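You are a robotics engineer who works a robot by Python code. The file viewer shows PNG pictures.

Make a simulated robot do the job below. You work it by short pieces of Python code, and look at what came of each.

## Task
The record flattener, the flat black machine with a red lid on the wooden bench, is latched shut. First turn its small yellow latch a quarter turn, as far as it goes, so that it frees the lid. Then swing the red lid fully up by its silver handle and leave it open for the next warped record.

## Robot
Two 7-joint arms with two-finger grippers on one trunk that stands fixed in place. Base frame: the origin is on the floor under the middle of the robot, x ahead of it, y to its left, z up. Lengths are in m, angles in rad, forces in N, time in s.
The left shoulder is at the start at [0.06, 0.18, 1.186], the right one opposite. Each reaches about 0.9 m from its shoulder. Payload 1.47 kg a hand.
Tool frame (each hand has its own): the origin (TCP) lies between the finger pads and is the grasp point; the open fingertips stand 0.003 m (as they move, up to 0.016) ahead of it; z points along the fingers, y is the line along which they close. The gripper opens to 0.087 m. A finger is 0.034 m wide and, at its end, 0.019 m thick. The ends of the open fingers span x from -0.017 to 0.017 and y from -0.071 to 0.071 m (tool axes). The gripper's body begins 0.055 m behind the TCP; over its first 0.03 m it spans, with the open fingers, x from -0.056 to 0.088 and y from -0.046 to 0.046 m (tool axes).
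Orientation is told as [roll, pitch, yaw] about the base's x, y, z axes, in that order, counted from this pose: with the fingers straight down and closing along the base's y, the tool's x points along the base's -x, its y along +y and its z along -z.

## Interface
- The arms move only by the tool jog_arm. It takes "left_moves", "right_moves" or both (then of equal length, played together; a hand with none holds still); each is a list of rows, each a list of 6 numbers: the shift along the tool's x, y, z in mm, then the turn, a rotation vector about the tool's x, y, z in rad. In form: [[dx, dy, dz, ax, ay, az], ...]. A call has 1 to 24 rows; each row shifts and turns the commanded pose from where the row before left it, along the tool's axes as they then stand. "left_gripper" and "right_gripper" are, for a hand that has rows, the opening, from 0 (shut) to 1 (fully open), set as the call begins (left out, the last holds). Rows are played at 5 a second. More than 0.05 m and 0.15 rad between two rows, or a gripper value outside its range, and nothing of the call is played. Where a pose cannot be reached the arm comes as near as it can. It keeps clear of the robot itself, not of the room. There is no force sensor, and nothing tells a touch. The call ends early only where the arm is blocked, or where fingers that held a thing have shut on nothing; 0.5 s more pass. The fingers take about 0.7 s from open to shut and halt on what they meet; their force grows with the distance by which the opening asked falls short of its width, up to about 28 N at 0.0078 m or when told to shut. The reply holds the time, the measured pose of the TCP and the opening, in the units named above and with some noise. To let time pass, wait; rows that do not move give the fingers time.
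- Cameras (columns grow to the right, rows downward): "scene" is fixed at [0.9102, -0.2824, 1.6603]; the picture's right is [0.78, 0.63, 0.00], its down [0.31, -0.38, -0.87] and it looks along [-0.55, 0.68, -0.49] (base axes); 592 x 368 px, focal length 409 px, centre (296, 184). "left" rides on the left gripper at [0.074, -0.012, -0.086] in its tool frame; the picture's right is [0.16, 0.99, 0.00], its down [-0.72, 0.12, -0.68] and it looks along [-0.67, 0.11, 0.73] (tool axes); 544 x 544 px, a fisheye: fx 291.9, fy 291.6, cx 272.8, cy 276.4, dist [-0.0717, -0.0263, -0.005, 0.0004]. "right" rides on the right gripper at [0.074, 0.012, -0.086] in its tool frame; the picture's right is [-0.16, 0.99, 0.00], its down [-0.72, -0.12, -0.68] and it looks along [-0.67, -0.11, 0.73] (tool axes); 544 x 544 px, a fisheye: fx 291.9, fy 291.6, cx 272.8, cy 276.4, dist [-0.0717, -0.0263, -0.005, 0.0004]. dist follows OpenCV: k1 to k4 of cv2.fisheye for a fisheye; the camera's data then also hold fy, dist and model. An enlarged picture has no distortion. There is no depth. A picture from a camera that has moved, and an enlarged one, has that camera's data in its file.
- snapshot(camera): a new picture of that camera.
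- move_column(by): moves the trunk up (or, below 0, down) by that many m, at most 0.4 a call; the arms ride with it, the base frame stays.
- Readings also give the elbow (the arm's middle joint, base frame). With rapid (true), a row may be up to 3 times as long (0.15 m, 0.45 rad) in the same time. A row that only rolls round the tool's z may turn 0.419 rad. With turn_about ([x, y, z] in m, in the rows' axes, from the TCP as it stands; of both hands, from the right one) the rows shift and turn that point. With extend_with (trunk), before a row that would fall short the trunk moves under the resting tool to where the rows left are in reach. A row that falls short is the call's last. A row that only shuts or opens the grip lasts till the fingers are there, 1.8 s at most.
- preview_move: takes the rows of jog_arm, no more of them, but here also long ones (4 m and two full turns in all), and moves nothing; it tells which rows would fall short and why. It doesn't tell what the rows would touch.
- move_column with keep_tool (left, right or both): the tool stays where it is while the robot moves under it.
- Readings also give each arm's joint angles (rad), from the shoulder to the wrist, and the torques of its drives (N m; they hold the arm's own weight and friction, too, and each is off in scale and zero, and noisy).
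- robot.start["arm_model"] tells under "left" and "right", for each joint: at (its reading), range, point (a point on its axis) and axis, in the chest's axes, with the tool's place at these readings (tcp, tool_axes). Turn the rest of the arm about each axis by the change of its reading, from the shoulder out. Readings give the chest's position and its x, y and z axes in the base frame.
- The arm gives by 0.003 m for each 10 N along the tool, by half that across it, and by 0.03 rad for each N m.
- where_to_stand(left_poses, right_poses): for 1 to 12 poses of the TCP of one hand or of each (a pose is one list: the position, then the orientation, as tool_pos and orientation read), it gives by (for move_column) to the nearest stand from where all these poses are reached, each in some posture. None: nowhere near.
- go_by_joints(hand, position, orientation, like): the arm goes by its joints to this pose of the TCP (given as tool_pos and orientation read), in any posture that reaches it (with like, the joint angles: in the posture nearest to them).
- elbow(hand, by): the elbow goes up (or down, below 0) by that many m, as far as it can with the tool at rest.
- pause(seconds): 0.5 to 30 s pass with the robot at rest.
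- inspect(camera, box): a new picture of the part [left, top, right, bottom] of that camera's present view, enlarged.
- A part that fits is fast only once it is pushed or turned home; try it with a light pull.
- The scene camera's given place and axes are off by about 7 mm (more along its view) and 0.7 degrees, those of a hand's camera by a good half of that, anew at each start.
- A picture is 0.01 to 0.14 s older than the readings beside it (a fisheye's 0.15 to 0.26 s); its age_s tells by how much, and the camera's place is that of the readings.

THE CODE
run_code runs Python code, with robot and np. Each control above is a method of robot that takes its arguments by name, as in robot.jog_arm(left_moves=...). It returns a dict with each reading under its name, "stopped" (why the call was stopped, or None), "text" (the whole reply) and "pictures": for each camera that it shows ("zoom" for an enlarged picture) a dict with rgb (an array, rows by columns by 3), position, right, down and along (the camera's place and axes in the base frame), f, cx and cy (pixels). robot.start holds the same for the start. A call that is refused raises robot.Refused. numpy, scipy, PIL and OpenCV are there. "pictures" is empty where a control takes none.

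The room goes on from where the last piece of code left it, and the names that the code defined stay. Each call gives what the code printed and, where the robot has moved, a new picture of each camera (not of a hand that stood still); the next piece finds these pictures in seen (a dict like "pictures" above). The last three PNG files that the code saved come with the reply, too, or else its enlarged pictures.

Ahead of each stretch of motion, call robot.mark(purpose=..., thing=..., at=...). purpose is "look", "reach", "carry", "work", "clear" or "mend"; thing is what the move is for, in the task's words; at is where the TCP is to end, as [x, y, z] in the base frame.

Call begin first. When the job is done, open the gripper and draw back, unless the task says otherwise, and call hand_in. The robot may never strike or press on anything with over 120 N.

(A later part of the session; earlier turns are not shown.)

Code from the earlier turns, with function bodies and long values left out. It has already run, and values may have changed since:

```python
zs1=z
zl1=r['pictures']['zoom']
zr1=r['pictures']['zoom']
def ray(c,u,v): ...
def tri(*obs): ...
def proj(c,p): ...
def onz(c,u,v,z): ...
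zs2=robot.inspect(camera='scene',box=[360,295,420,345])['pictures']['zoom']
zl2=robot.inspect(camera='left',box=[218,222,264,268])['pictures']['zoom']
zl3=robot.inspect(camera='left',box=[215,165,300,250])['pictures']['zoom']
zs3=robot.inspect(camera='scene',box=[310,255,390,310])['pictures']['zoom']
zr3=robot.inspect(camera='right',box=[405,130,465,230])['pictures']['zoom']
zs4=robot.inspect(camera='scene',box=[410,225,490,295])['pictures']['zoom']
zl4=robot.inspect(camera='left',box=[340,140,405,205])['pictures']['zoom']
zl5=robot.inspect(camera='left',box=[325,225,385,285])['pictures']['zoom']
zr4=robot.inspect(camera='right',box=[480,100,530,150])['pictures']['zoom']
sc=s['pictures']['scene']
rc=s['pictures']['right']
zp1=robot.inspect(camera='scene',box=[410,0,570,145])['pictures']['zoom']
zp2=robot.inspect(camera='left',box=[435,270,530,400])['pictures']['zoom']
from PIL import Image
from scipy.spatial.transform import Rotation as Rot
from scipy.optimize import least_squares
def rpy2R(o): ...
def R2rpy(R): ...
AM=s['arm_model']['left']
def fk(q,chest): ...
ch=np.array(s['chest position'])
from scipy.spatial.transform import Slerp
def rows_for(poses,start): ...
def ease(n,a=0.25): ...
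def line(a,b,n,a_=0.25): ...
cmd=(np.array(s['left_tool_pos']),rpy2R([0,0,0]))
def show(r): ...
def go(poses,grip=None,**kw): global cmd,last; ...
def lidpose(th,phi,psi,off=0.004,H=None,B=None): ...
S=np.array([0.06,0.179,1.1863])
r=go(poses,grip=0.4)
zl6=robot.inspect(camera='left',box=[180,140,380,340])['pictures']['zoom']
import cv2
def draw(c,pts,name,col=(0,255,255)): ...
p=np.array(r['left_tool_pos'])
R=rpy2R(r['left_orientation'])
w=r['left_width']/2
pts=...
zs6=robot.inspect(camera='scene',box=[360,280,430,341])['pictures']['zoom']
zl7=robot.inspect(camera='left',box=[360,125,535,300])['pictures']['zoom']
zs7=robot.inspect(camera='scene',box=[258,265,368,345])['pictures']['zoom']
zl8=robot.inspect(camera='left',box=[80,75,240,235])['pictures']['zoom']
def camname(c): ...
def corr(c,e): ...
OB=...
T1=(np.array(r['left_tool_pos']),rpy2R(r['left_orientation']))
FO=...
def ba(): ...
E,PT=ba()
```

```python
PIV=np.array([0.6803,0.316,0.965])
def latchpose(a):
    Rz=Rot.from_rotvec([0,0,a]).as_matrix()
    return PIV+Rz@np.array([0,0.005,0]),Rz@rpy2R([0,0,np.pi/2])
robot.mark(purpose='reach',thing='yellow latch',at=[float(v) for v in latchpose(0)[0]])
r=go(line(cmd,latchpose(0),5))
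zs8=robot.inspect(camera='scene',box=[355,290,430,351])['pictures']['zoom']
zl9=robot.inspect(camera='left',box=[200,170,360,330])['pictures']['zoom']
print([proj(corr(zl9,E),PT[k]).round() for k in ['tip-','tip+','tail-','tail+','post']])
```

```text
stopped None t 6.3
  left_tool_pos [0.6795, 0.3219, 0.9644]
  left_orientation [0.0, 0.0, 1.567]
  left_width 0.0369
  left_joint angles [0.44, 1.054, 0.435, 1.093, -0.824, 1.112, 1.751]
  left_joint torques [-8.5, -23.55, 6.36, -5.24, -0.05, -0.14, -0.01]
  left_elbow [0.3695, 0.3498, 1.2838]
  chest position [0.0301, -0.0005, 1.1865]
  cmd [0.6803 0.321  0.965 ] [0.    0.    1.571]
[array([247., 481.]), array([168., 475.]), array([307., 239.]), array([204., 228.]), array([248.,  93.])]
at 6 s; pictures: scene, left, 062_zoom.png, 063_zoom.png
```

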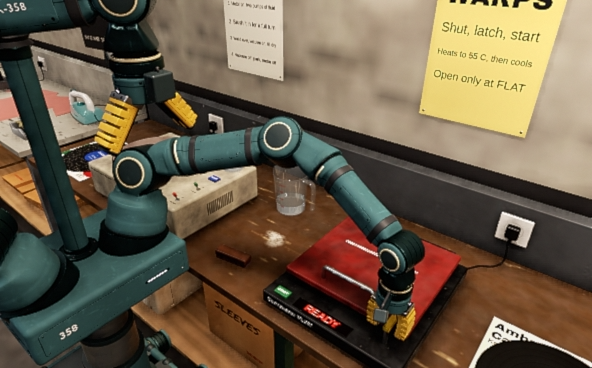

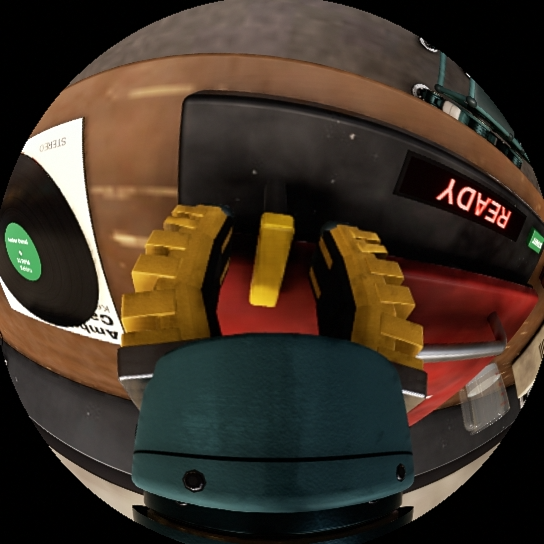

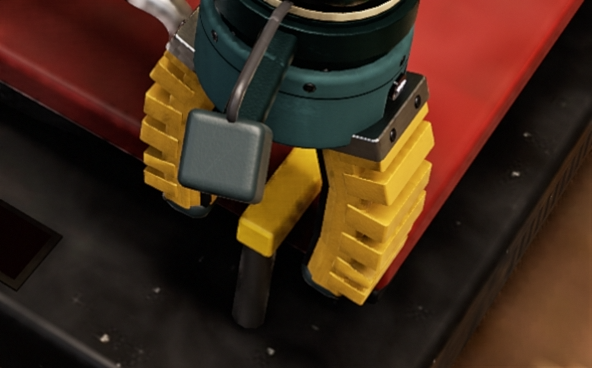

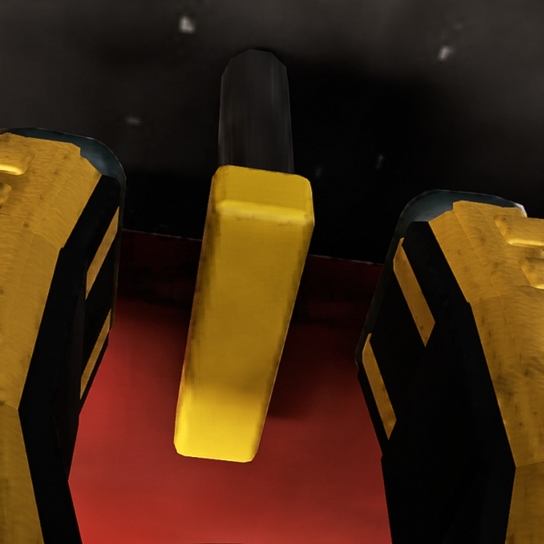

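```python
ps=[]
for i in range(4):
    q=robot.snapshot(camera='left');ps.append(q['pictures']['left']['position'])
print(np.array(ps),zl9['position'],q.keys())
OB['tip-'].append((zl9,256,463));OB['tip+'].append((zl9,173,455));OB['tail-'].append((zl9,313,221));OB['tail+'].append((zl9,209,208));OB['post'].append((zl9,255,79))
T2=(np.array(r['left_tool_pos']),rpy2R(r['left_orientation']))
FO['ftip'].append((T2,-1,zs8,309,271))
E,PT=ba()
```

```text
[[0.6916 0.2462 1.0509]
 [0.6916 0.2462 1.0509]
 [0.6916 0.2462 1.0509]
 [0.6916 0.2462 1.0509]] [0.6916 0.2462 1.0509] dict_keys(['stopped', 'text', 'taken', 'pictures'])
cost 61.305190352033925 200
[[-0.0036  0.0022  0.0016 -0.007   0.004  -0.0015]
 [ 0.0004 -0.     -0.0059  0.0016 -0.0026 -0.0026]
 [-0.0011  0.0007  0.0046 -0.0029 -0.0082 -0.0031]]
dFL [0.4512 0.2725 0.904 ]
dBL [0.4509 0.3046 0.9035]
dFR [0.6076 0.2724 0.9034]
dBR [0.6079 0.3042 0.9034]
sl1 [0.8443 0.2758 0.8613]
sl2 [0.8451 0.5902 0.8611]
start [0.4083 0.2886 0.9104]
tip- [0.6731 0.3586 0.9549]
tip+ [0.6865 0.3584 0.956 ]
tail- [0.6733 0.3082 0.956 ]
tail+ [0.6868 0.3084 0.9564]
post [0.68   0.3151 0.9028]
pinl [0.4623 0.8945 1.2308]
pinr [0.7392 0.8951 1.2308]
lidFR [0.7196 0.335  0.9411]
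lidBR [0.7183 0.6621 0.942 ]
lidFL [0.3805 0.3361 0.9419]
lidBL [0.3816 0.6623 0.9417]
blockR [0.6999 0.6833 0.9321]
blockL [0.4009 0.6839 0.9322]
footL [0.4793 0.3637 0.9457]
footR [0.6207 0.3636 0.9444]
cornL [0.4796 0.3639 0.9753]
cornR [0.6163 0.3635 0.9773]
ftip [0.0144 0.022  0.0106]
fbend [ 0.0165  0.0237 -0.0345]
at 6 s; pictures: none, as the robot has not moved
```

```python
PIV=np.array([0.6803,0.315,0.963])
robot.mark(purpose='reach',thing='yellow latch',at=[float(v) for v in latchpose(0)[0]])
r=go([latchpose(0)]*4,grip=0.09)
zla=robot.inspect(camera='left',box=[200,170,360,330])['pictures']['zoom']
robot.mark(purpose='work',thing='yellow latch',at=[float(v) for v in latchpose(-np.pi/2)[0]])
r=go([latchpose(-0.06),latchpose(-0.13)])
zlb=robot.inspect(camera='left',box=[200,170,360,330])['pictures']['zoom']
```

```text
stopped None t 7.4
  left_tool_pos [0.6806, 0.3205, 0.9649]
  left_orientation [0.0, -0.002, 1.567]
  left_width 0.0115
  left_joint angles [0.436, 1.054, 0.433, 1.094, -0.824, 1.11, 1.752]
  left_joint torques [-9.33, -21.77, 7.11, -4.87, 0.26, -0.47, -0.05]
  left_elbow [0.3679, 0.3509, 1.2809]
  chest position [0.0297, -0.0004, 1.1865]
  cmd [0.6803 0.32   0.963 ] [0.    0.    1.571]
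stopped None t 8.3
  left_tool_pos [0.6811, 0.3205, 0.9649]
  left_orientation [-0.003, -0.003, 1.443]
  left_width 0.0115
  left_joint angles [0.461, 1.065, 0.482, 1.096, -0.869, 1.122, 1.646]
  left_joint torques [-9.32, -21.71, 7.56, -4.39, 0.25, -0.58, -0.08]
  left_elbow [0.367, 0.3569, 1.2793]
  chest position [0.0296, 0.0003, 1.1859]
  cmd [0.6809 0.32   0.963 ] [0.    0.    1.441]
at 8 s; pictures: scene, left, 070_zoom.png, 072_zoom.png
```

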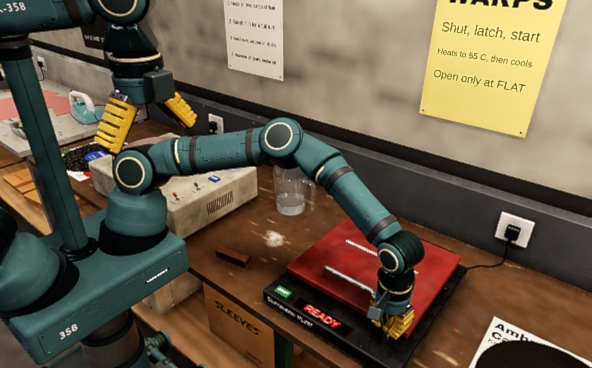

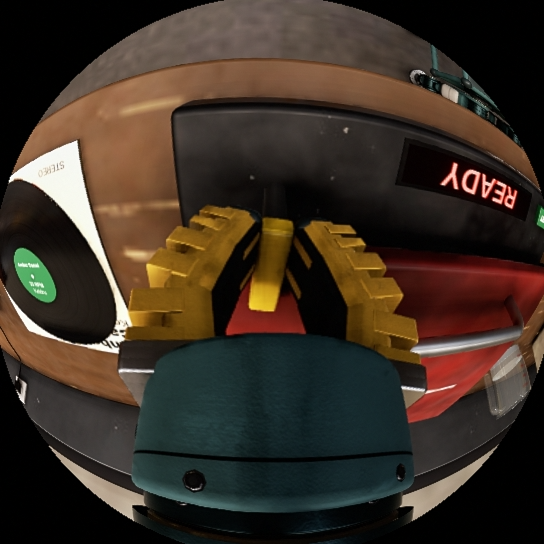

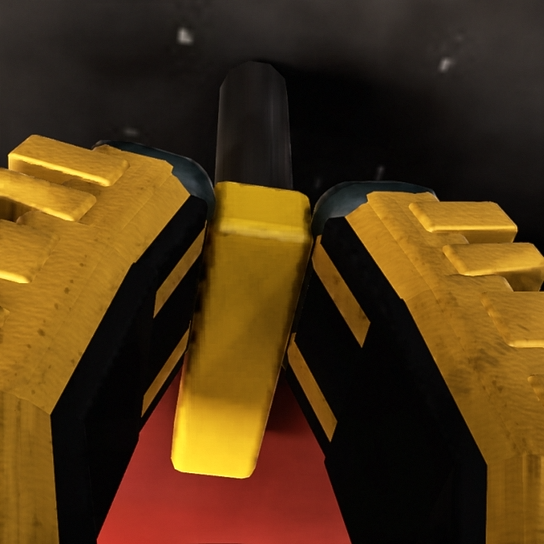

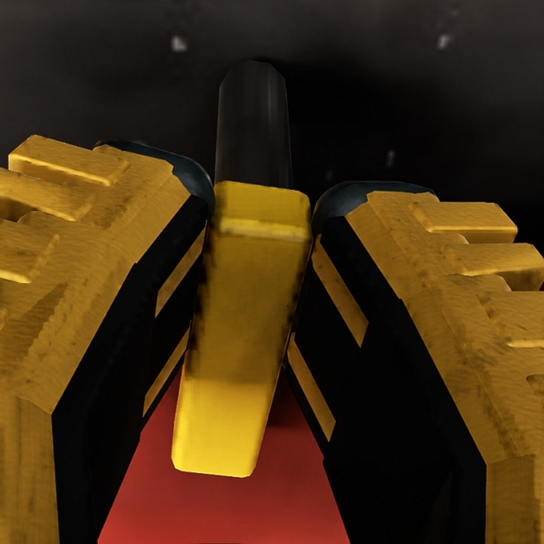

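```python
PIV=np.array([0.6803,0.315,0.964])
a1=-np.pi/2-0.025
robot.mark(purpose='work',thing='yellow latch',at=[float(v) for v in latchpose(a1)[0]])
r=go([latchpose(-0.13+(a1+0.13)*t) for t in ease(14)])
zlc=robot.inspect(camera='left',box=[200,170,360,330])['pictures']['zoom']
zs9=robot.inspect(camera='scene',box=[355,290,430,351])['pictures']['zoom']
```

```text
stopped None t 11.5
  left_tool_pos [0.6845, 0.3165, 0.9644]
  left_orientation [-0.003, 0.0, -0.019]
  left_width 0.0115
  left_joint angles [0.531, 1.124, 0.674, 1.07, -1.037, 1.215, 0.237]
  left_joint torques [-10.44, -23.3, 9.34, -4.46, -0.07, -1.22, -0.28]
  left_elbow [0.3644, 0.3664, 1.2576]
  chest position [0.0293, -0.0002, 1.1861]
  cmd [0.6853 0.3149 0.964 ] [ 0.     0.    -0.025]
at 11 s; pictures: scene, left, 075_zoom.png, 076_zoom.png
```

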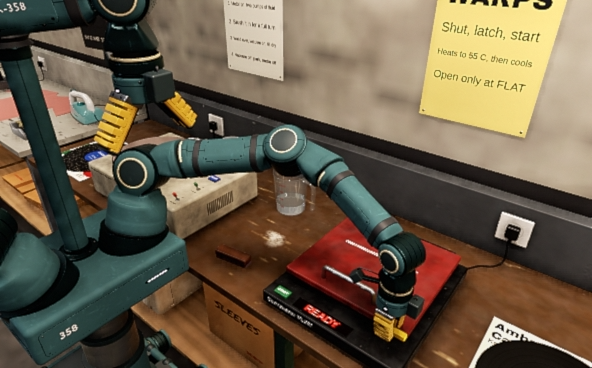

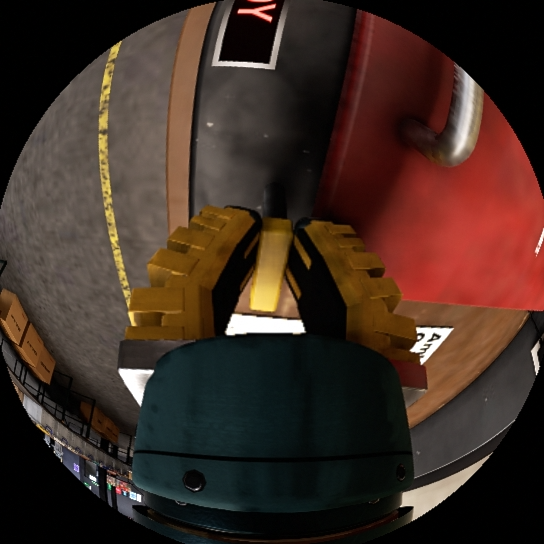

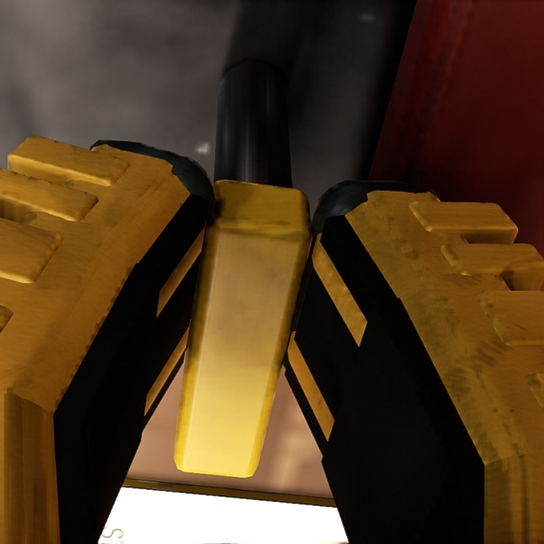

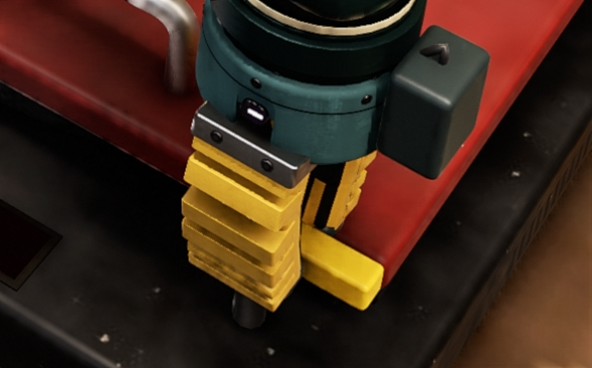

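```python
lc3=seen['left'];T3=(np.array(r['left_tool_pos']),rpy2R(r['left_orientation']))
def onplane(c,u,v,p0,n):
    o,d=ray(corr(c,E),u,v);n=np.array(n,float);return o+d*((np.array(p0)-o)@n)/(d@n)
def tl(c,u,v,T,ax,val):
    P=onplane(c,u,v,T[0]+T[1][:,ax]*val,T[1][:,ax]);return (T[1].T@(P-T[0])).round(4)
for uv in [(170,166),(130,163),(105,150),(35,136),(9,156),(9,172),(110,186),(93,201),(188,197),(135,266),(53,414),(365,195),(430,193),(497,203),(517,230),(517,243),(486,462)]:
    print(uv,tl(zlc,*uv,T3,0,0.017))
for uv in [(167,235),(148,263),(132,290),(128,310),(127,326),(119,342),(118,368),(402,292),(416,320),(427,366)]:
    print(uv,tl(lc3,*uv,T3,0,0.017))
print('box');
for uv in [(432,179),(472,141),(488,58),(440,92)]: print(tl(zs9,*uv,T3,0,-0.056))
print('bar',onplane(zs3,280,133,[0,.3637,0],[0,1,0]),onplane(zs3,280,152,[0,.3637,0],[0,1,0]),onplane(zs3,280,171,[0,.3637,0],[0,1,0]))
zld=robot.inspect(camera='left',box=[385,55,495,175])['pictures']['zoom']
Image.fromarray(lc3['rgb'][190:400,110:440]).resize((990,630),Image.LANCZOS).save('a.png')
draw(corr(zld,E),[[x,.3637,z] for x,z in [(.6205,.943),(.6205,.953),(.6205,.963),(.61,.98),(.6,.98),(.59,.98),(.58,.98)]],'b.png')
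```

```text
(170, 166) [ 0.017  -0.014   0.0092]
(130, 163) [ 0.017  -0.0189  0.0085]
(105, 150) [ 0.017  -0.0223  0.0108]
(35, 136) [ 0.017  -0.0312  0.0118]
(9, 156) [ 0.017  -0.0334  0.0062]
(9, 172) [ 0.017  -0.0327  0.0027]
(110, 186) [ 0.017  -0.0208  0.0027]
(93, 201) [ 0.017  -0.0223 -0.001 ]
(188, 197) [ 0.017  -0.0114  0.0026]
(135, 266) [ 0.017  -0.0164 -0.0124]
(53, 414) [ 0.017  -0.0216 -0.0355]
(365, 195) [0.017  0.0112 0.0088]
(430, 193) [0.017  0.0203 0.0116]
(497, 203) [0.017  0.0295 0.0115]
(517, 230) [0.017  0.0309 0.0055]
(517, 243) [0.017  0.0302 0.0025]
(486, 462) [ 0.017   0.0184 -0.0355]
(167, 235) [ 0.017  -0.0418 -0.0114]
(148, 263) [ 0.017  -0.0438 -0.0269]
(132, 290) [ 0.017  -0.045  -0.0391]
(128, 310) [ 0.017  -0.0437 -0.0464]
(127, 326) [ 0.017  -0.0423 -0.0517]
(119, 342) [ 0.017 -0.043 -0.057]
(118, 368) [ 0.017  -0.041  -0.0643]
(402, 292) [ 0.017   0.0415 -0.0264]
(416, 320) [ 0.017   0.043  -0.0391]
(427, 366) [ 0.017   0.0413 -0.057 ]
box
[-0.056  -0.0196 -0.0702]
[-0.056   0.0137 -0.0598]
[-0.056   0.0112 -0.0997]
[-0.056  -0.0298 -0.1172]
bar [0.5461043  0.3637     0.99013234] [0.54676897 0.3637     0.98160352] [0.54743899 0.3637     0.97300584]
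at 11 s; pictures: a.png, b.png
```

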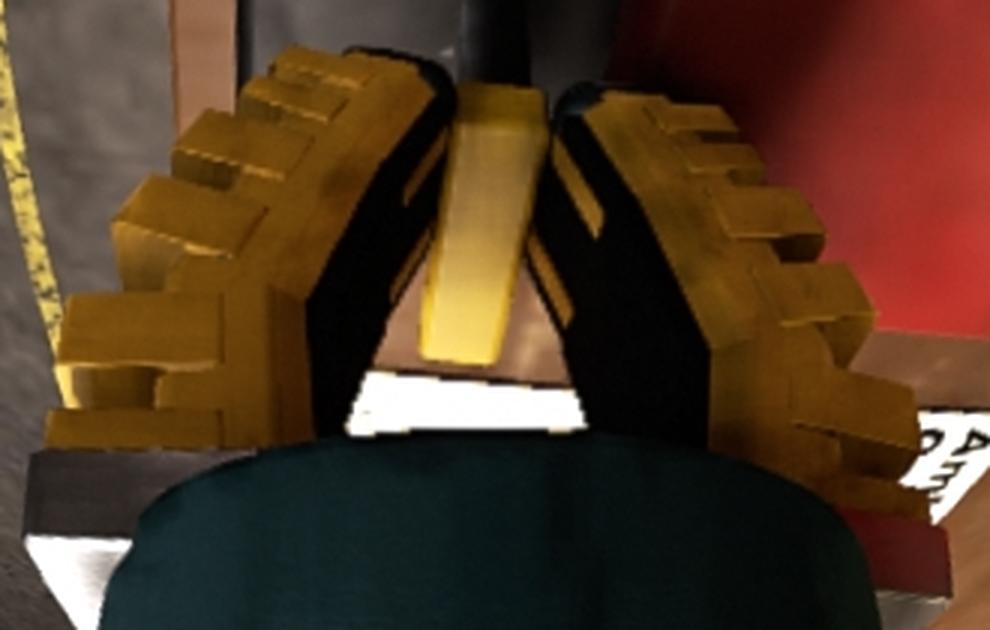

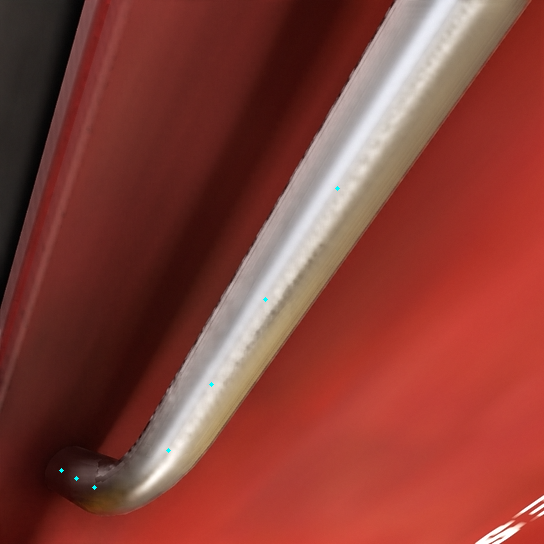

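```python
H=np.array([0,0.668,0.928]);YB=0.3637;ZB=0.9815;XP=0.500
def pry(gam):  # extra opening and side shift when the bar lies askew in the pads
    g=np.radians(gam);return max(0,(XP-0.4795)*(np.sin(g)-np.cos(g)*0.2))
def hpose(th,beta,gam,lift=0.,back=0.,H=None,dr=0.):
    H=globals()['H'] if H is None else H
    b,g=np.radians([beta,gam])
    x=np.array([-np.sin(b),0,-np.cos(b)]);z=np.cos(g)*np.array([np.cos(b),0,-np.sin(b)])+np.sin(g)*np.array([0,1.,0])
    R=np.c_[x,np.cross(z,x),z]
    p=np.array([XP,YB-dr,ZB+lift])-R@np.array([-0.004,-pry(gam)/2,0.011+back])
    Rl=Rot.from_rotvec([-np.radians(th),0,0]).as_matrix()
    return H+Rl@(p-H),Rl@R
def box(c,ax,h,n=5):
    g=np.array(np.meshgrid(*[np.linspace(-1,1,n)]*3)).reshape(3,-1).T*h
    return np.array(c)+g@np.array(ax)
def cyl(r,z0,z1): return np.array([[r*np.cos(a),r*np.sin(a),z] for a in np.linspace(0,6.283,48) for z in np.linspace(z0,z1,8)])
fin=np.array([[x,sg*(y+0.003),z] for x in(-.017,0,.017) for sg in(1,-1) for y,z in[(.008,.016),(.02,.016),(.03,.012),(.033,.005),(.04,-.011),(.043,-.027),(.044,-.039),(.043,-.057),(.041,-.066)]])
camax=np.array([[.16,.99,0],[-.72,.12,-.68],[-.67,.11,.73]])
parts={'fin':fin,'body':np.r_[cyl(.035,-.055,-.09),cyl(.04,-.09,-.16)],'box':box([-.043,0,-.08],np.eye(3),[.013,.02,.025]),
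 'cam':np.r_[box(np.array([.074,-.012,-.086])-.009*camax[2],camax,[.016,.016,.009]),box([.055,-.008,-.102],np.eye(3),[.022,.012,.01])],'wrist':cyl(.052,-.16,-.24)}
def dbox(P,lo,hi):
    d=np.maximum(lo-P,P-hi);return (np.linalg.norm(np.maximum(d,0),axis=1)+np.minimum(d.max(1),0)).min()
def clear(pose,th):
    Rl=Rot.from_rotvec([-np.radians(th),0,0]).as_matrix();o={};ym=0
    for k,v in parts.items():
        P=pose[0]+v@pose[1].T;Q=H+(P-H)@Rl;ym=max(ym,P[:,1].max())
        o[k]=round(1000*dbox(Q,np.array([.38,.335,.915]),np.array([.72,.663,.9435])))
    o['wall']=round(1000*(0.887-ym));W=pose[0]-0.1924*pose[1][:,2]
    o['d']=round(float(np.linalg.norm(W-S)),3);o['d_up']=round(float(np.linalg.norm(W-S-[0,0,.045])),3)
    return o
def sched(th): return np.interp(th,[0,50,100],[38,38,3]),np.interp(th,[0,30,75],[12,12,30])
for th in [0,15,30,45,55,65,70,75,80,85,90,95,100,103,105,108,110]:
    print(th,np.round(sched(th)),clear(hpose(th,*sched(th)),th))
up=(cmd[0]+[0,0,0.07],cmd[1])
seq=[up]+line(up,hpose(0,38,12,lift=0.05),5)+[hpose(t,*sched(t)) for t in [0,8,15,22,30,38,45,55,65,75,85,90,95,100,103,105]]
print(robot.preview_move(left_moves=rows_for(seq,cmd))['text'])
```

```text
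0 [38. 12.] {'fin': 16, 'body': 47, 'box': 96, 'cam': 18, 'wrist': 107, 'wall': 486, 'd': 0.326, 'd_up': 0.341}
15 [38. 12.] {'fin': 16, 'body': 47, 'box': 96, 'cam': 18, 'wrist': 107, 'wall': 453, 'd': 0.344, 'd_up': 0.347}
30 [38. 12.] {'fin': 16, 'body': 47, 'box': 96, 'cam': 18, 'wrist': 107, 'wall': 375, 'd': 0.399, 'd_up': 0.394}
45 [38. 18.] {'fin': 14, 'body': 45, 'box': 94, 'cam': 16, 'wrist': 106, 'wall': 298, 'd': 0.467, 'd_up': 0.458}
55 [34. 22.] {'fin': 14, 'body': 40, 'box': 91, 'cam': 8, 'wrist': 99, 'wall': 246, 'd': 0.51, 'd_up': 0.499}
65 [28. 26.] {'fin': 13, 'body': 31, 'box': 86, 'cam': 5, 'wrist': 85, 'wall': 202, 'd': 0.546, 'd_up': 0.535}
70 [24. 28.] {'fin': 13, 'body': 26, 'box': 84, 'cam': 7, 'wrist': 80, 'wall': 179, 'd': 0.565, 'd_up': 0.554}
75 [20. 30.] {'fin': 13, 'body': 22, 'box': 82, 'cam': 10, 'wrist': 75, 'wall': 156, 'd': 0.585, 'd_up': 0.575}
80 [17. 30.] {'fin': 13, 'body': 18, 'box': 79, 'cam': 10, 'wrist': 70, 'wall': 130, 'd': 0.605, 'd_up': 0.595}
85 [14. 30.] {'fin': 14, 'body': 14, 'box': 77, 'cam': 11, 'wrist': 65, 'wall': 104, 'd': 0.625, 'd_up': 0.615}
90 [10. 30.] {'fin': 15, 'body': 10, 'box': 74, 'cam': 12, 'wrist': 61, 'wall': 80, 'd': 0.644, 'd_up': 0.636}
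95 [ 7. 30.] {'fin': 15, 'body': 6, 'box': 71, 'cam': 14, 'wrist': 57, 'wall': 56, 'd': 0.663, 'd_up': 0.656}
100 [ 3. 30.] {'fin': 16, 'body': 3, 'box': 67, 'cam': 16, 'wrist': 55, 'wall': 33, 'd': 0.683, 'd_up': 0.676}
103 [ 3. 30.] {'fin': 16, 'body': 3, 'box': 67, 'cam': 16, 'wrist': 55, 'wall': 12, 'd': 0.699, 'd_up': 0.693}
105 [ 3. 30.] {'fin': 16, 'body': 3, 'box': 67, 'cam': 16, 'wrist': 55, 'wall': -2, 'd': 0.711, 'd_up': 0.705}
108 [ 3. 30.] {'fin': 16, 'body': 3, 'box': 67, 'cam': 16, 'wrist': 55, 'wall': -22, 'd': 0.727, 'd_up': 0.722}
110 [ 3. 30.] {'fin': 16, 'body': 3, 'box': 67, 'cam': 16, 'wrist': 55, 'wall': -35, 'd': 0.738, 'd_up': 0.733}
left hand would fall short: row 22 (row 22: the arm is stretched; short by 0.007 m and 0.017 rad; no clear posture reaches the last pose from here; it does with the tool turned by [0.262, 0.105, 0.436] rad about the base axes; with extend_with the robot looks for a place from which the rows are in reach)
at 11 s; pictures: scene
```

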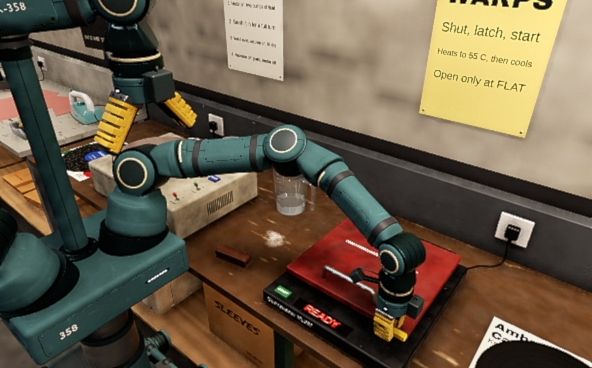

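```python
up=(cmd[0]+[0,0,0.045],cmd[1])
robot.mark(purpose='clear',thing='yellow latch',at=[float(v) for v in up[0]])
r=go([cmd,cmd]+line(cmd,up,3),grip=0.4)
preh=hpose(0,38,12,lift=0.04)
robot.mark(purpose='reach',thing='silver handle',at=[float(v) for v in hpose(0,38,12)[0]])
sl=Slerp([0,1],Rot.from_matrix([cmd[1],preh[1]]))
P0=cmd[0];P3=preh[0];P1=P0+[-0.03,0,0.07];P2=P3+[0.02,0,0.06]
poses=[((1-t)**3*P0+3*t*(1-t)**2*P1+3*t*t*(1-t)*P2+t**3*P3,sl(min(t,1)).as_matrix()) for t in ease(13)]
print(robot.preview_move(left_moves=rows_for(poses,cmd))['text'])
r=go(poses)
zs10=robot.inspect(camera='scene',box=[270,215,420,345])['pictures']['zoom']
zle=robot.inspect(camera='left',box=[170,130,390,350])['pictures']['zoom']
```

```text
stopped None t 13.3
  left_tool_pos [0.6852, 0.3152, 1.0096]
  left_orientation [-0.002, 0.0, -0.024]
  left_width 0.0362
  left_joint angles [0.511, 1.058, 0.688, 1.07, -0.995, 1.272, 0.22]
  left_joint torques [-8.65, -23.29, 7.74, -4.67, 0.08, 0.05, -0.06]
  left_elbow [0.3606, 0.3687, 1.2841]
  chest position [0.0295, -0.0003, 1.1865]
  cmd [0.6853 0.3149 1.009 ] [ 0.     0.    -0.025]
every row is in reach
stopped None t 16.5
  left_tool_pos [0.49, 0.3627, 1.0258]
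  left_orientation [0.208, -0.907, 0.002]
  left_width 0.0362
  left_joint angles [1.213, 0.574, 0.826, 2.419, -2.857, 0.801, 2.03]
  left_joint torques [-3.66, -14.45, 6.75, -2.35, -0.53, 0.45, -0.06]
  left_elbow [0.1607, 0.4624, 1.3918]
  chest position [0.0292, -0.0005, 1.1845]
  cmd [0.489  0.3615 1.025 ] [ 0.209 -0.908  0.   ]
at 17 s; pictures: scene, left, 084_zoom.png, 085_zoom.png
```

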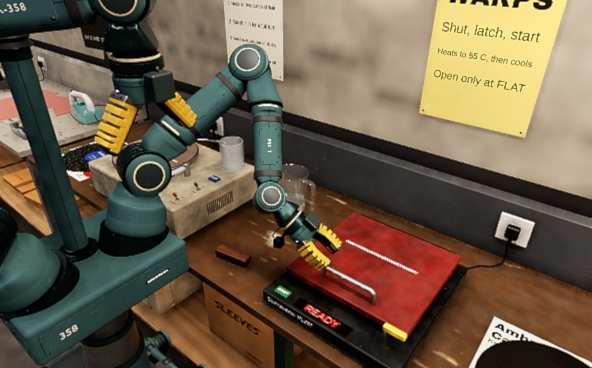

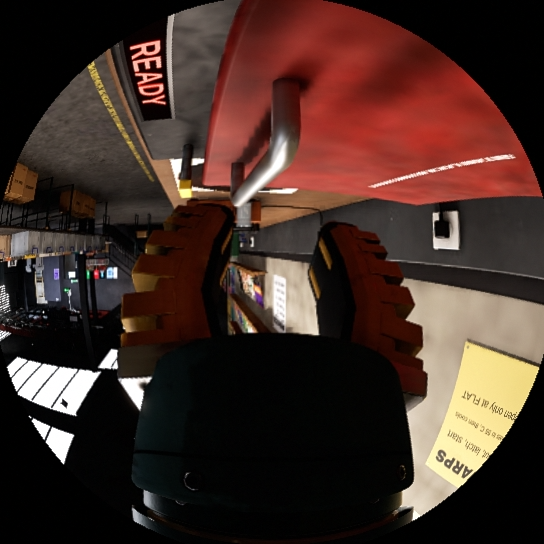

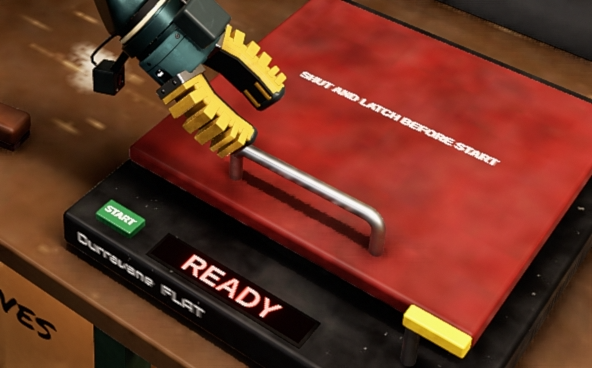

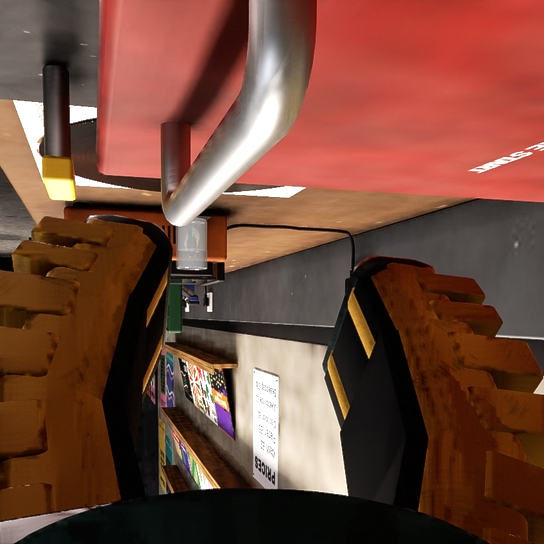

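```python
lc4=seen['left']
zlf=robot.inspect(camera='left',box=[190,55,350,215])['pictures']['zoom']
hp=[[.4795,YB,z] for z in(.943,.953,.963)]+[[x,YB,ZB] for x in(.492,.5,.52,.55,.58,.608)]+[[.6205,YB,z] for z in(.943,.953,.963)]+[[.72,.335,.943],[.6,.335,.943],[.5,.335,.943],[.72,.4,.943],[.72,.5,.943]]
draw(corr(zlf,E),hp,'a.png')
seq=line(cmd,hpose(0,38,12),4)+[hpose(t,*sched(t)) for t in [2,5,8,12,16,22,30,38,45,52,59,66,73,80,87,94,100,103]]
print(robot.preview_move(left_moves=rows_for(seq,cmd))['text'])
def ik(pose,q0,w=0.02):
    lo,hi=np.array(AM['range']).T
    def f(q):
        p,R,_=fk(q,ch);return np.r_[(p-pose[0])*10,Rot.from_matrix(R.T@pose[1]).as_rotvec()*2,w*(q-q0)]
    o=least_squares(f,np.clip(q0,lo+1e-4,hi-1e-4),bounds=(lo,hi));return o.x,np.linalg.norm(o.fun[:6])
q=np.array(r['left_joint angles'])
for ps_ in seq:
    q,e=ik(ps_,q);print(q.round(2),round(e,4),fk(q,ch)[2][3].round(2))
```

```text
every row is in reach
[ 1.24  0.63  0.85  2.42 -2.86  0.84  1.99] 0.0001 [0.16 0.48 1.38]
[ 1.28  0.71  0.89  2.41 -2.86  0.87  1.92] 0.0002 [0.16 0.49 1.35]
[ 1.33  0.79  0.93  2.4  -2.86  0.91  1.84] 0.0002 [0.15 0.51 1.32]
[ 1.36  0.85  0.96  2.4  -2.86  0.94  1.78] 0.0002 [0.15 0.51 1.3 ]
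[ 1.39  0.82  1.    2.4  -2.83  0.88  1.8 ] 0.0 [0.14 0.51 1.31]
[ 1.43  0.76  1.05  2.39 -2.79  0.79  1.82] 0.0001 [0.13 0.51 1.33]
[ 1.48  0.71  1.09  2.38 -2.74  0.7   1.84] 0.0001 [0.12 0.5  1.35]
[ 1.54  0.65  1.16  2.36 -2.69  0.56  1.87] 0.0001 [0.1  0.49 1.37]
[ 1.61  0.59  1.21  2.33 -2.63  0.43  1.9 ] 0.0001 [0.09 0.48 1.39]
[ 1.7   0.5   1.26  2.27 -2.56  0.21  1.94] 0.0001 [0.07 0.46 1.42]
[ 1.78  0.4   1.27  2.16 -2.51 -0.08  2.02] 0.0002 [0.06 0.44 1.44]
[ 1.78  0.3   1.19  2.03 -2.5  -0.31  2.16] 0.0002 [0.07 0.41 1.47]
[ 1.73  0.27  1.09  1.91 -2.56 -0.49  2.33] 0.0002 [0.08 0.41 1.47]
[ 1.69  0.29  1.02  1.78 -2.61 -0.62  2.47] 0.0001 [0.08 0.41 1.47]
[ 1.67  0.32  0.98  1.68 -2.6  -0.68  2.58] 0.0001 [0.08 0.42 1.46]
[ 1.64  0.36  0.92  1.57 -2.61 -0.73  2.72] 0.0001 [0.08 0.43 1.45]
[ 1.58  0.41  0.85  1.44 -2.65 -0.79  2.88] 0.0001 [0.09 0.45 1.43]
[ 1.5   0.47  0.75  1.29 -2.62 -0.87  3.  ] 0.0002 [0.1  0.46 1.42]
[ 1.2   0.49  0.23  1.13 -2.32 -1.04  3.  ] 0.0013 [0.14 0.46 1.41]
[ 0.68  0.7  -0.88  0.97 -1.6  -1.41  3.  ] 0.0526 [0.24 0.44 1.37]
[ 0.76  0.7  -0.78  0.98 -1.57 -1.34  3.  ] 0.282 [0.23 0.45 1.36]
[ 0.82  0.72 -0.7   0.94 -1.57 -1.32  3.  ] 0.3995 [0.22 0.46 1.35]
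at 17 s; pictures: scene, a.png
```

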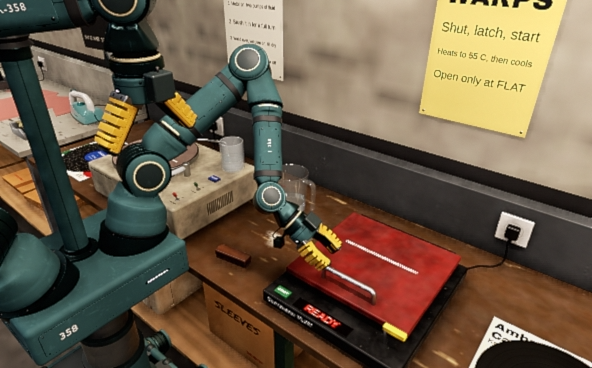

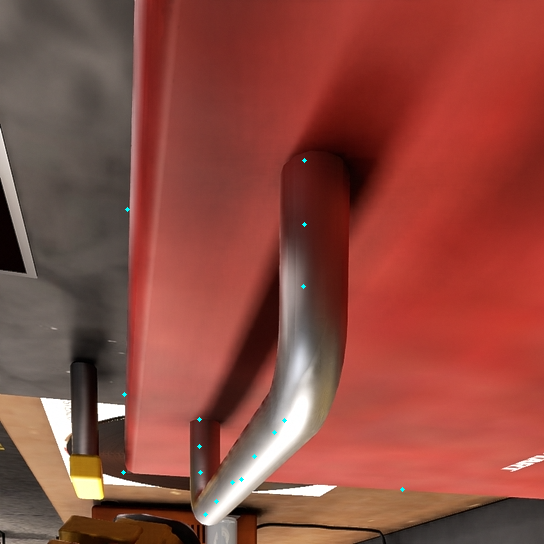

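```python
YB=0.3645;ZB=0.982
scheds={'A':lambda th:(np.interp(th,[0,20,55,100],[38,36,10,3]),np.interp(th,[0,5,30],[12,12,30])),
        'B':lambda th:(np.interp(th,[0,10,40,100],[38,36,12,3]),np.interp(th,[0,20],[12,30])),
        'C':lambda th:(np.interp(th,[0,25,100],[38,38,3]),np.interp(th,[0,5,30],[12,12,30]))}
def swivel(q):
    pts=fk(q,ch)[2];u=pts[5]-pts[1];u/=np.linalg.norm(u);l=np.cross([0,0,1],u);l/=np.linalg.norm(l);v=np.cross(u,l);e=pts[3]-pts[1]
    return round(np.degrees(np.arctan2(e@l,e@v)))
ths=[2,5,8,12,16,22,30,38,45,52,59,66,73,80,87,94,100,103]
for k,sf in scheds.items():
    seq=line(cmd,hpose(0,*sf(0)),4)+[hpose(t,*sf(t)) for t in ths]
    print(k,robot.preview_move(left_moves=rows_for(seq,cmd))['text'][:100])
    q=np.array(r['left_joint angles'])
    for t,ps_ in zip([0]*4+ths,seq):
        q,e=ik(ps_,q)
        if t: print(t,q.round(2),round(e,3),swivel(q),clear(ps_,t)['cam'])
```

```text
A every row is in reach
2 [ 1.39  0.82  1.    2.4  -2.84  0.88  1.8 ] 0.0 55 18
5 [ 1.44  0.77  1.05  2.39 -2.8   0.79  1.83] 0.0 54 17
8 [ 1.46  0.72  1.09  2.39 -2.75  0.76  1.85] 0.0 53 16
12 [ 1.5   0.66  1.14  2.39 -2.67  0.71  1.89] 0.0 51 14
16 [ 1.54  0.59  1.19  2.37 -2.6   0.64  1.92] 0.0 49 13
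22 [ 1.61  0.5   1.26  2.34 -2.5   0.55  1.97] 0.0 45 8
30 [ 1.74  0.44  1.38  2.3  -2.42  0.48  2.06] 0.0 44 9
38 [ 1.91  0.45  1.52  2.23 -2.37  0.34  2.11] 0.0 45 9
45 [ 2.    0.45  1.56  2.15 -2.3   0.22  2.15] 0.0 46 9
52 [ 2.04  0.44  1.55  2.07 -2.22  0.1   2.2 ] 0.0 44 11
59 [ 2.    0.34  1.4   1.95 -2.19 -0.11  2.33] 0.0 36 12
66 [ 1.85  0.29  1.15  1.8  -2.31 -0.32  2.59] 0.0 31 13
73 [ 1.71  0.33  0.98  1.64 -2.44 -0.48  2.83] 0.0 31 13
80 [ 1.59  0.4   0.83  1.45 -2.52 -0.63  3.  ] 0.0 31 13
87 [ 1.2   0.43  0.24  1.25 -2.26 -0.88  3.  ] 0.002 17 14
94 [ 0.65  0.67 -0.89  1.03 -1.6  -1.35  3.  ] 0.048 -25 15
100 [ 0.76  0.71 -0.77  0.97 -1.57 -1.34  3.  ] 0.281 -22 15
103 [ 0.82  0.72 -0.7   0.94 -1.57 -1.32  3.  ] 0.399 -20 15
B every row is in reach
2 [ 1.37  0.82  0.99  2.4  -2.83  0.93  1.8 ] 0.0 56 17
5 [ 1.39  0.78  1.03  2.41 -2.78  0.92  1.83] 0.0 55 15
8 [ 1.41  0.74  1.07  2.41 -2.72  0.9   1.86] 0.0 54 13
12 [ 1.45  0.69  1.13  2.41 -2.68  0.89  1.91] 0.0 53 8
16 [ 1.49  0.67  1.19  2.42 -2.65  0.9   1.97] 0.0 53 5
22 [ 1.58  0.63  1.3   2.4  -2.6   0.86  2.05] 0.0 53 9
30 [ 1.76  0.64  1.47  2.36 -2.58  0.72  2.12] 0.0 56 9
38 [ 1.89  0.67  1.59  2.3  -2.52  0.61  2.17] 0.0 59 10
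45 [ 1.98  0.63  1.64  2.2  -2.39  0.44  2.17] 0.0 57 11
52 [ 2.04  0.5   1.6   2.09 -2.24  0.19  2.19] 0.0 49 11
59 [ 2.01  0.34  1.41  1.95 -2.2  -0.1   2.34] 0.0 37 12
66 [ 1.85  0.3   1.16  1.8  -2.31 -0.31  2.6 ] 0.0 32 13
73 [ 1.72  0.34  0.98  1.64 -2.45 -0.47  2.83] 0.0 31 13
80 [ 1.59  0.4   0.83  1.46 -2.52 -0.63  3.  ] 0.0 31 13
87 [ 1.2   0.43  0.24  1.25 -2.26 -0.88  3.  ] 0.002 17 14
94 [ 0.65  0.67 -0.89  1.03 -1.6  -1.35  3.  ] 0.048 -25 15
100 [ 0.76  0.71 -0.77  0.97 -1.57 -1.34  3.  ] 0.281 -22 15
103 [ 0.82  0.72 -0.7   0.94 -1.57 -1.32  3.  ] 0.399 -20 15
C every row is in reach
2 [ 1.39  0.81  1.    2.4  -2.83  0.87  1.8 ] 0.0 55 18
5 [ 1.43  0.76  1.05  2.39 -2.79  0.79  1.82] 0.0 54 18
8 [ 1.45  0.71  1.08  2.39 -2.73  0.75  1.85] 0.0 53 18
12 [ 1.48  0.64  1.13  2.38 -2.64  0.68  1.88] 0.0 50 17
16 [ 1.52  0.56  1.17  2.36 -2.55  0.61  1.9 ] 0.0 47 16
22 [ 1.56  0.43  1.2   2.31 -2.41  0.46  1.91] 0.0 41 15
30 [ 1.62  0.27  1.19  2.24 -2.25  0.27  1.94] 0.0 33 13
38 [ 1.72  0.18  1.18  2.14 -2.19  0.01  2.01] 0.0 27 9
45 [ 1.69  0.14  1.06  2.04 -2.24 -0.2   2.17] 0.0 24 9
52 [ 1.67  0.16  0.98  1.93 -2.32 -0.35  2.34] 0.0 24 9
59 [ 1.64  0.2   0.9   1.81 -2.38 -0.47  2.5 ] 0.0 25 9
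66 [ 1.6   0.26  0.84  1.67 -2.44 -0.58  2.66] 0.0 26 9
73 [ 1.55  0.34  0.77  1.53 -2.49 -0.68  2.82] 0.0 28 9
80 [ 1.5   0.42  0.71  1.36 -2.53 -0.78  2.97] 0.0 29 11
87 [ 1.2   0.46  0.24  1.18 -2.3  -0.97  3.  ] 0.001 17 12
94 [ 0.67  0.69 -0.88  1.   -1.6  -1.38  3.  ] 0.05 -25 13
100 [ 0.76  0.71 -0.77  0.97 -1.57 -1.34  3.  ] 0.281 -22 15
103 [ 0.82  0.72 -0.7   0.94 -1.57 -1.32  3.  ] 0.399 -20 15
at 17 s; pictures: scene
```

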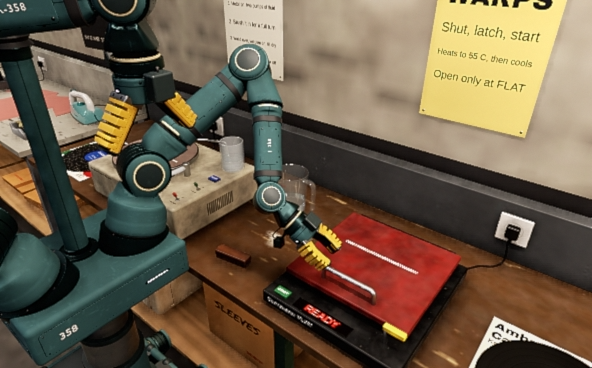

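```python
sched=scheds['C']
g=hpose(0,38,12)
robot.mark(purpose='reach',thing='silver handle',at=[float(v) for v in g[0]])
r=go(line(cmd,g,5))
err=np.linalg.norm(np.array(r['left_tool_pos'])-g[0]);print(err)
tq_free=r['left_joint torques']
if err<0.003 and not r['stopped']:
    r=go([g],grip=0.0)
zs11=robot.inspect(camera='scene',box=[280,230,380,300])['pictures']['zoom']
zlg=robot.inspect(camera='left',box=[190,130,370,310])['pictures']['zoom']
```

```text
stopped None t 17.9
  left_tool_pos [0.4894, 0.3647, 0.9874]
  left_orientation [0.209, -0.906, 0.001]
  left_width 0.0362
  left_joint angles [1.361, 0.838, 0.965, 2.393, -2.855, 0.925, 1.782]
  left_joint torques [-4.1, -14.79, 8.19, -0.21, -0.82, 0.38, 0.03]
  left_elbow [0.1482, 0.5127, 1.3095]
  chest position [0.0291, -0.0004, 1.1849]
  cmd [0.489  0.3623 0.9855] [ 0.209 -0.908 -0.   ]
0.0030615950280001992
at 18 s; pictures: scene, left, 095_zoom.png, 096_zoom.png
```

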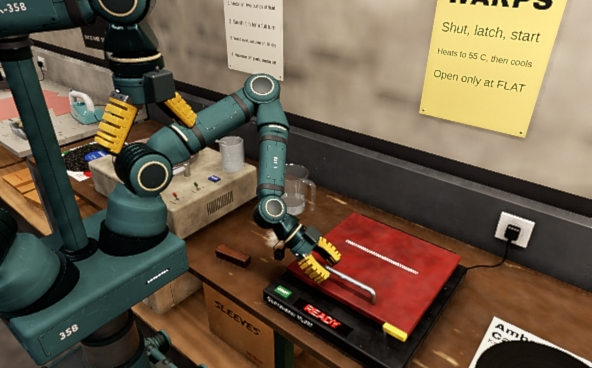

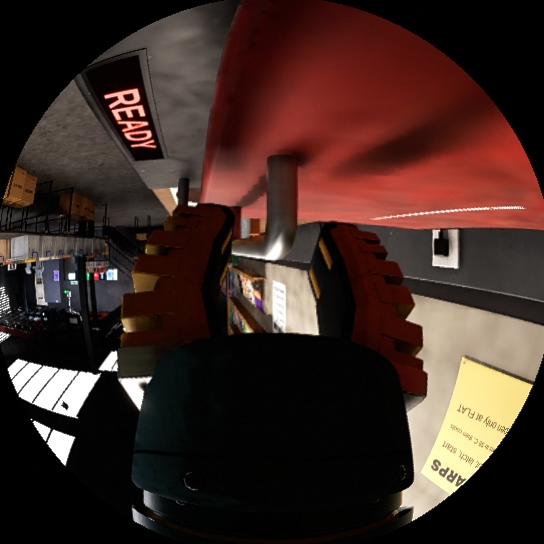

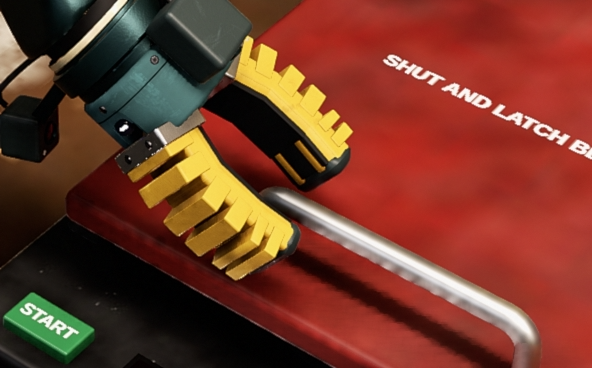

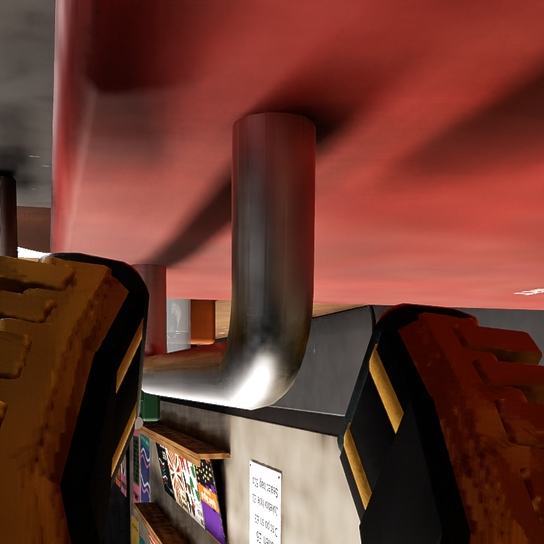

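```python
g=hpose(0,38,12,lift=-0.002)
r=go([g,g,g,g],grip=0.0)
zlh=robot.inspect(camera='left',box=[190,130,370,310])['pictures']['zoom']
zs12=robot.inspect(camera='scene',box=[425,240,485,290])['pictures']['zoom']
zs13=robot.inspect(camera='scene',box=[370,305,430,355])['pictures']['zoom']
```

```text
stopped None t 18.9
  left_tool_pos [0.4893, 0.3634, 0.9846]
  left_orientation [0.215, -0.909, -0.011]
  left_width 0.0037
  left_joint angles [1.367, 0.841, 0.962, 2.395, -2.869, 0.922, 1.78]
  left_joint torques [-4.11, -14.54, 8.98, -0.43, -0.66, -0.03, 0.22]
  left_elbow [0.1491, 0.5139, 1.3023]
  chest position [0.0288, -0.0005, 1.1849]
  cmd [0.489  0.3623 0.9835] [ 0.209 -0.908  0.   ]
at 19 s; pictures: scene, left, 099_zoom.png, 100_zoom.png, 101_zoom.png
```

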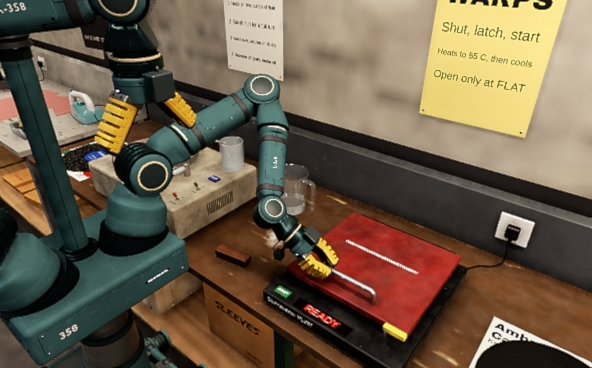

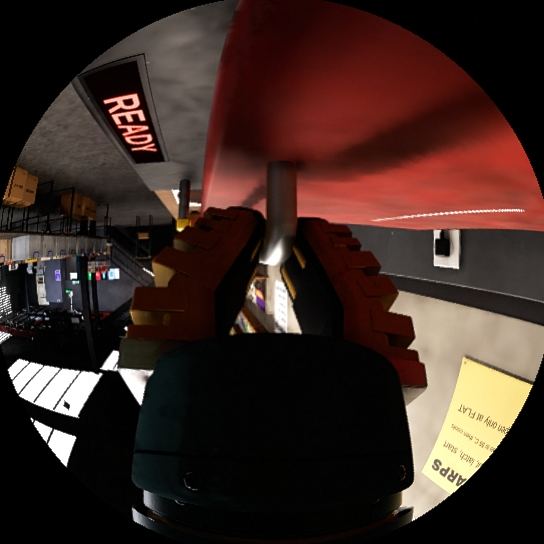

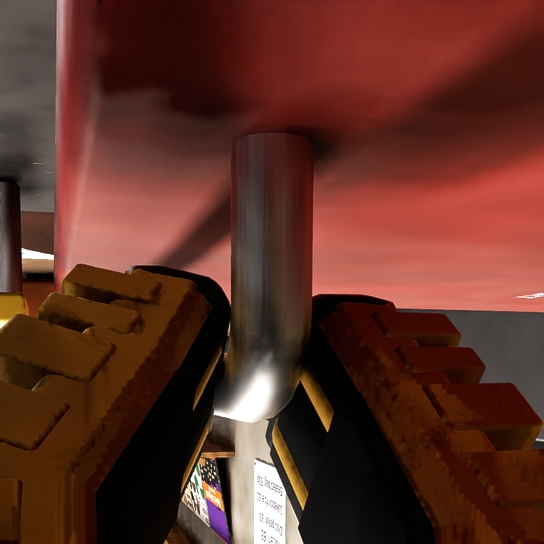

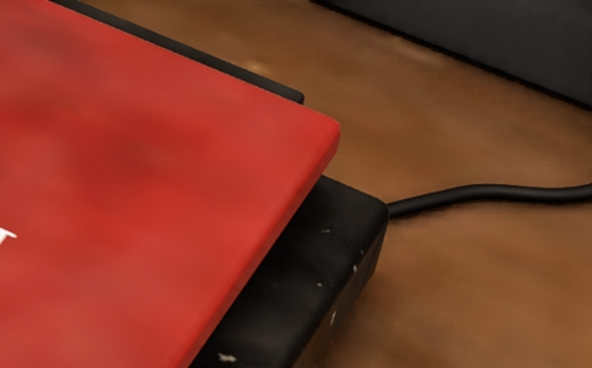

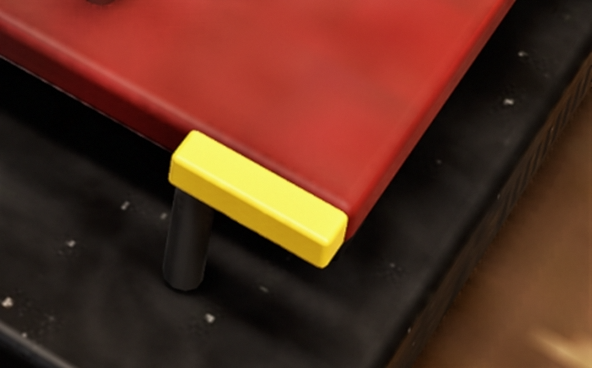

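```python
ZB=0.980
LOG=[(0,r,zlh,cmd)]
robot.mark(purpose='work',thing='red lid',at=[float(v) for v in hpose(100,*sched(100))[0]])
r=go([hpose(18*t,*sched(18*t)) for t in ease(8,0.3)])
zli=robot.inspect(camera='left',box=[190,130,370,310])['pictures']['zoom']
zs14=robot.inspect(camera='scene',box=[425,240,485,290])['pictures']['zoom']
zs15=robot.inspect(camera='scene',box=[365,255,475,345])['pictures']['zoom']
LOG.append((18,r,zli,cmd))
```

```text
stopped None t 20.8
  left_tool_pos [0.4869, 0.3881, 1.0693]
  left_orientation [-0.117, -0.837, 0.367]
  left_width 0.0
  left_joint angles [1.531, 0.541, 1.187, 2.354, -2.503, 0.574, 1.885]
  left_joint torques [-1.41, -19.58, 11.55, -13.7, -1.86, 3.65, 0.18]
  left_elbow [0.1036, 0.4685, 1.4016]
  chest position [0.0302, -0.0004, 1.1852]
  cmd [0.4889 0.3943 1.0753] [-0.113 -0.847  0.377]
at 21 s; pictures: scene, left, 104_zoom.png, 105_zoom.png, 106_zoom.png
```

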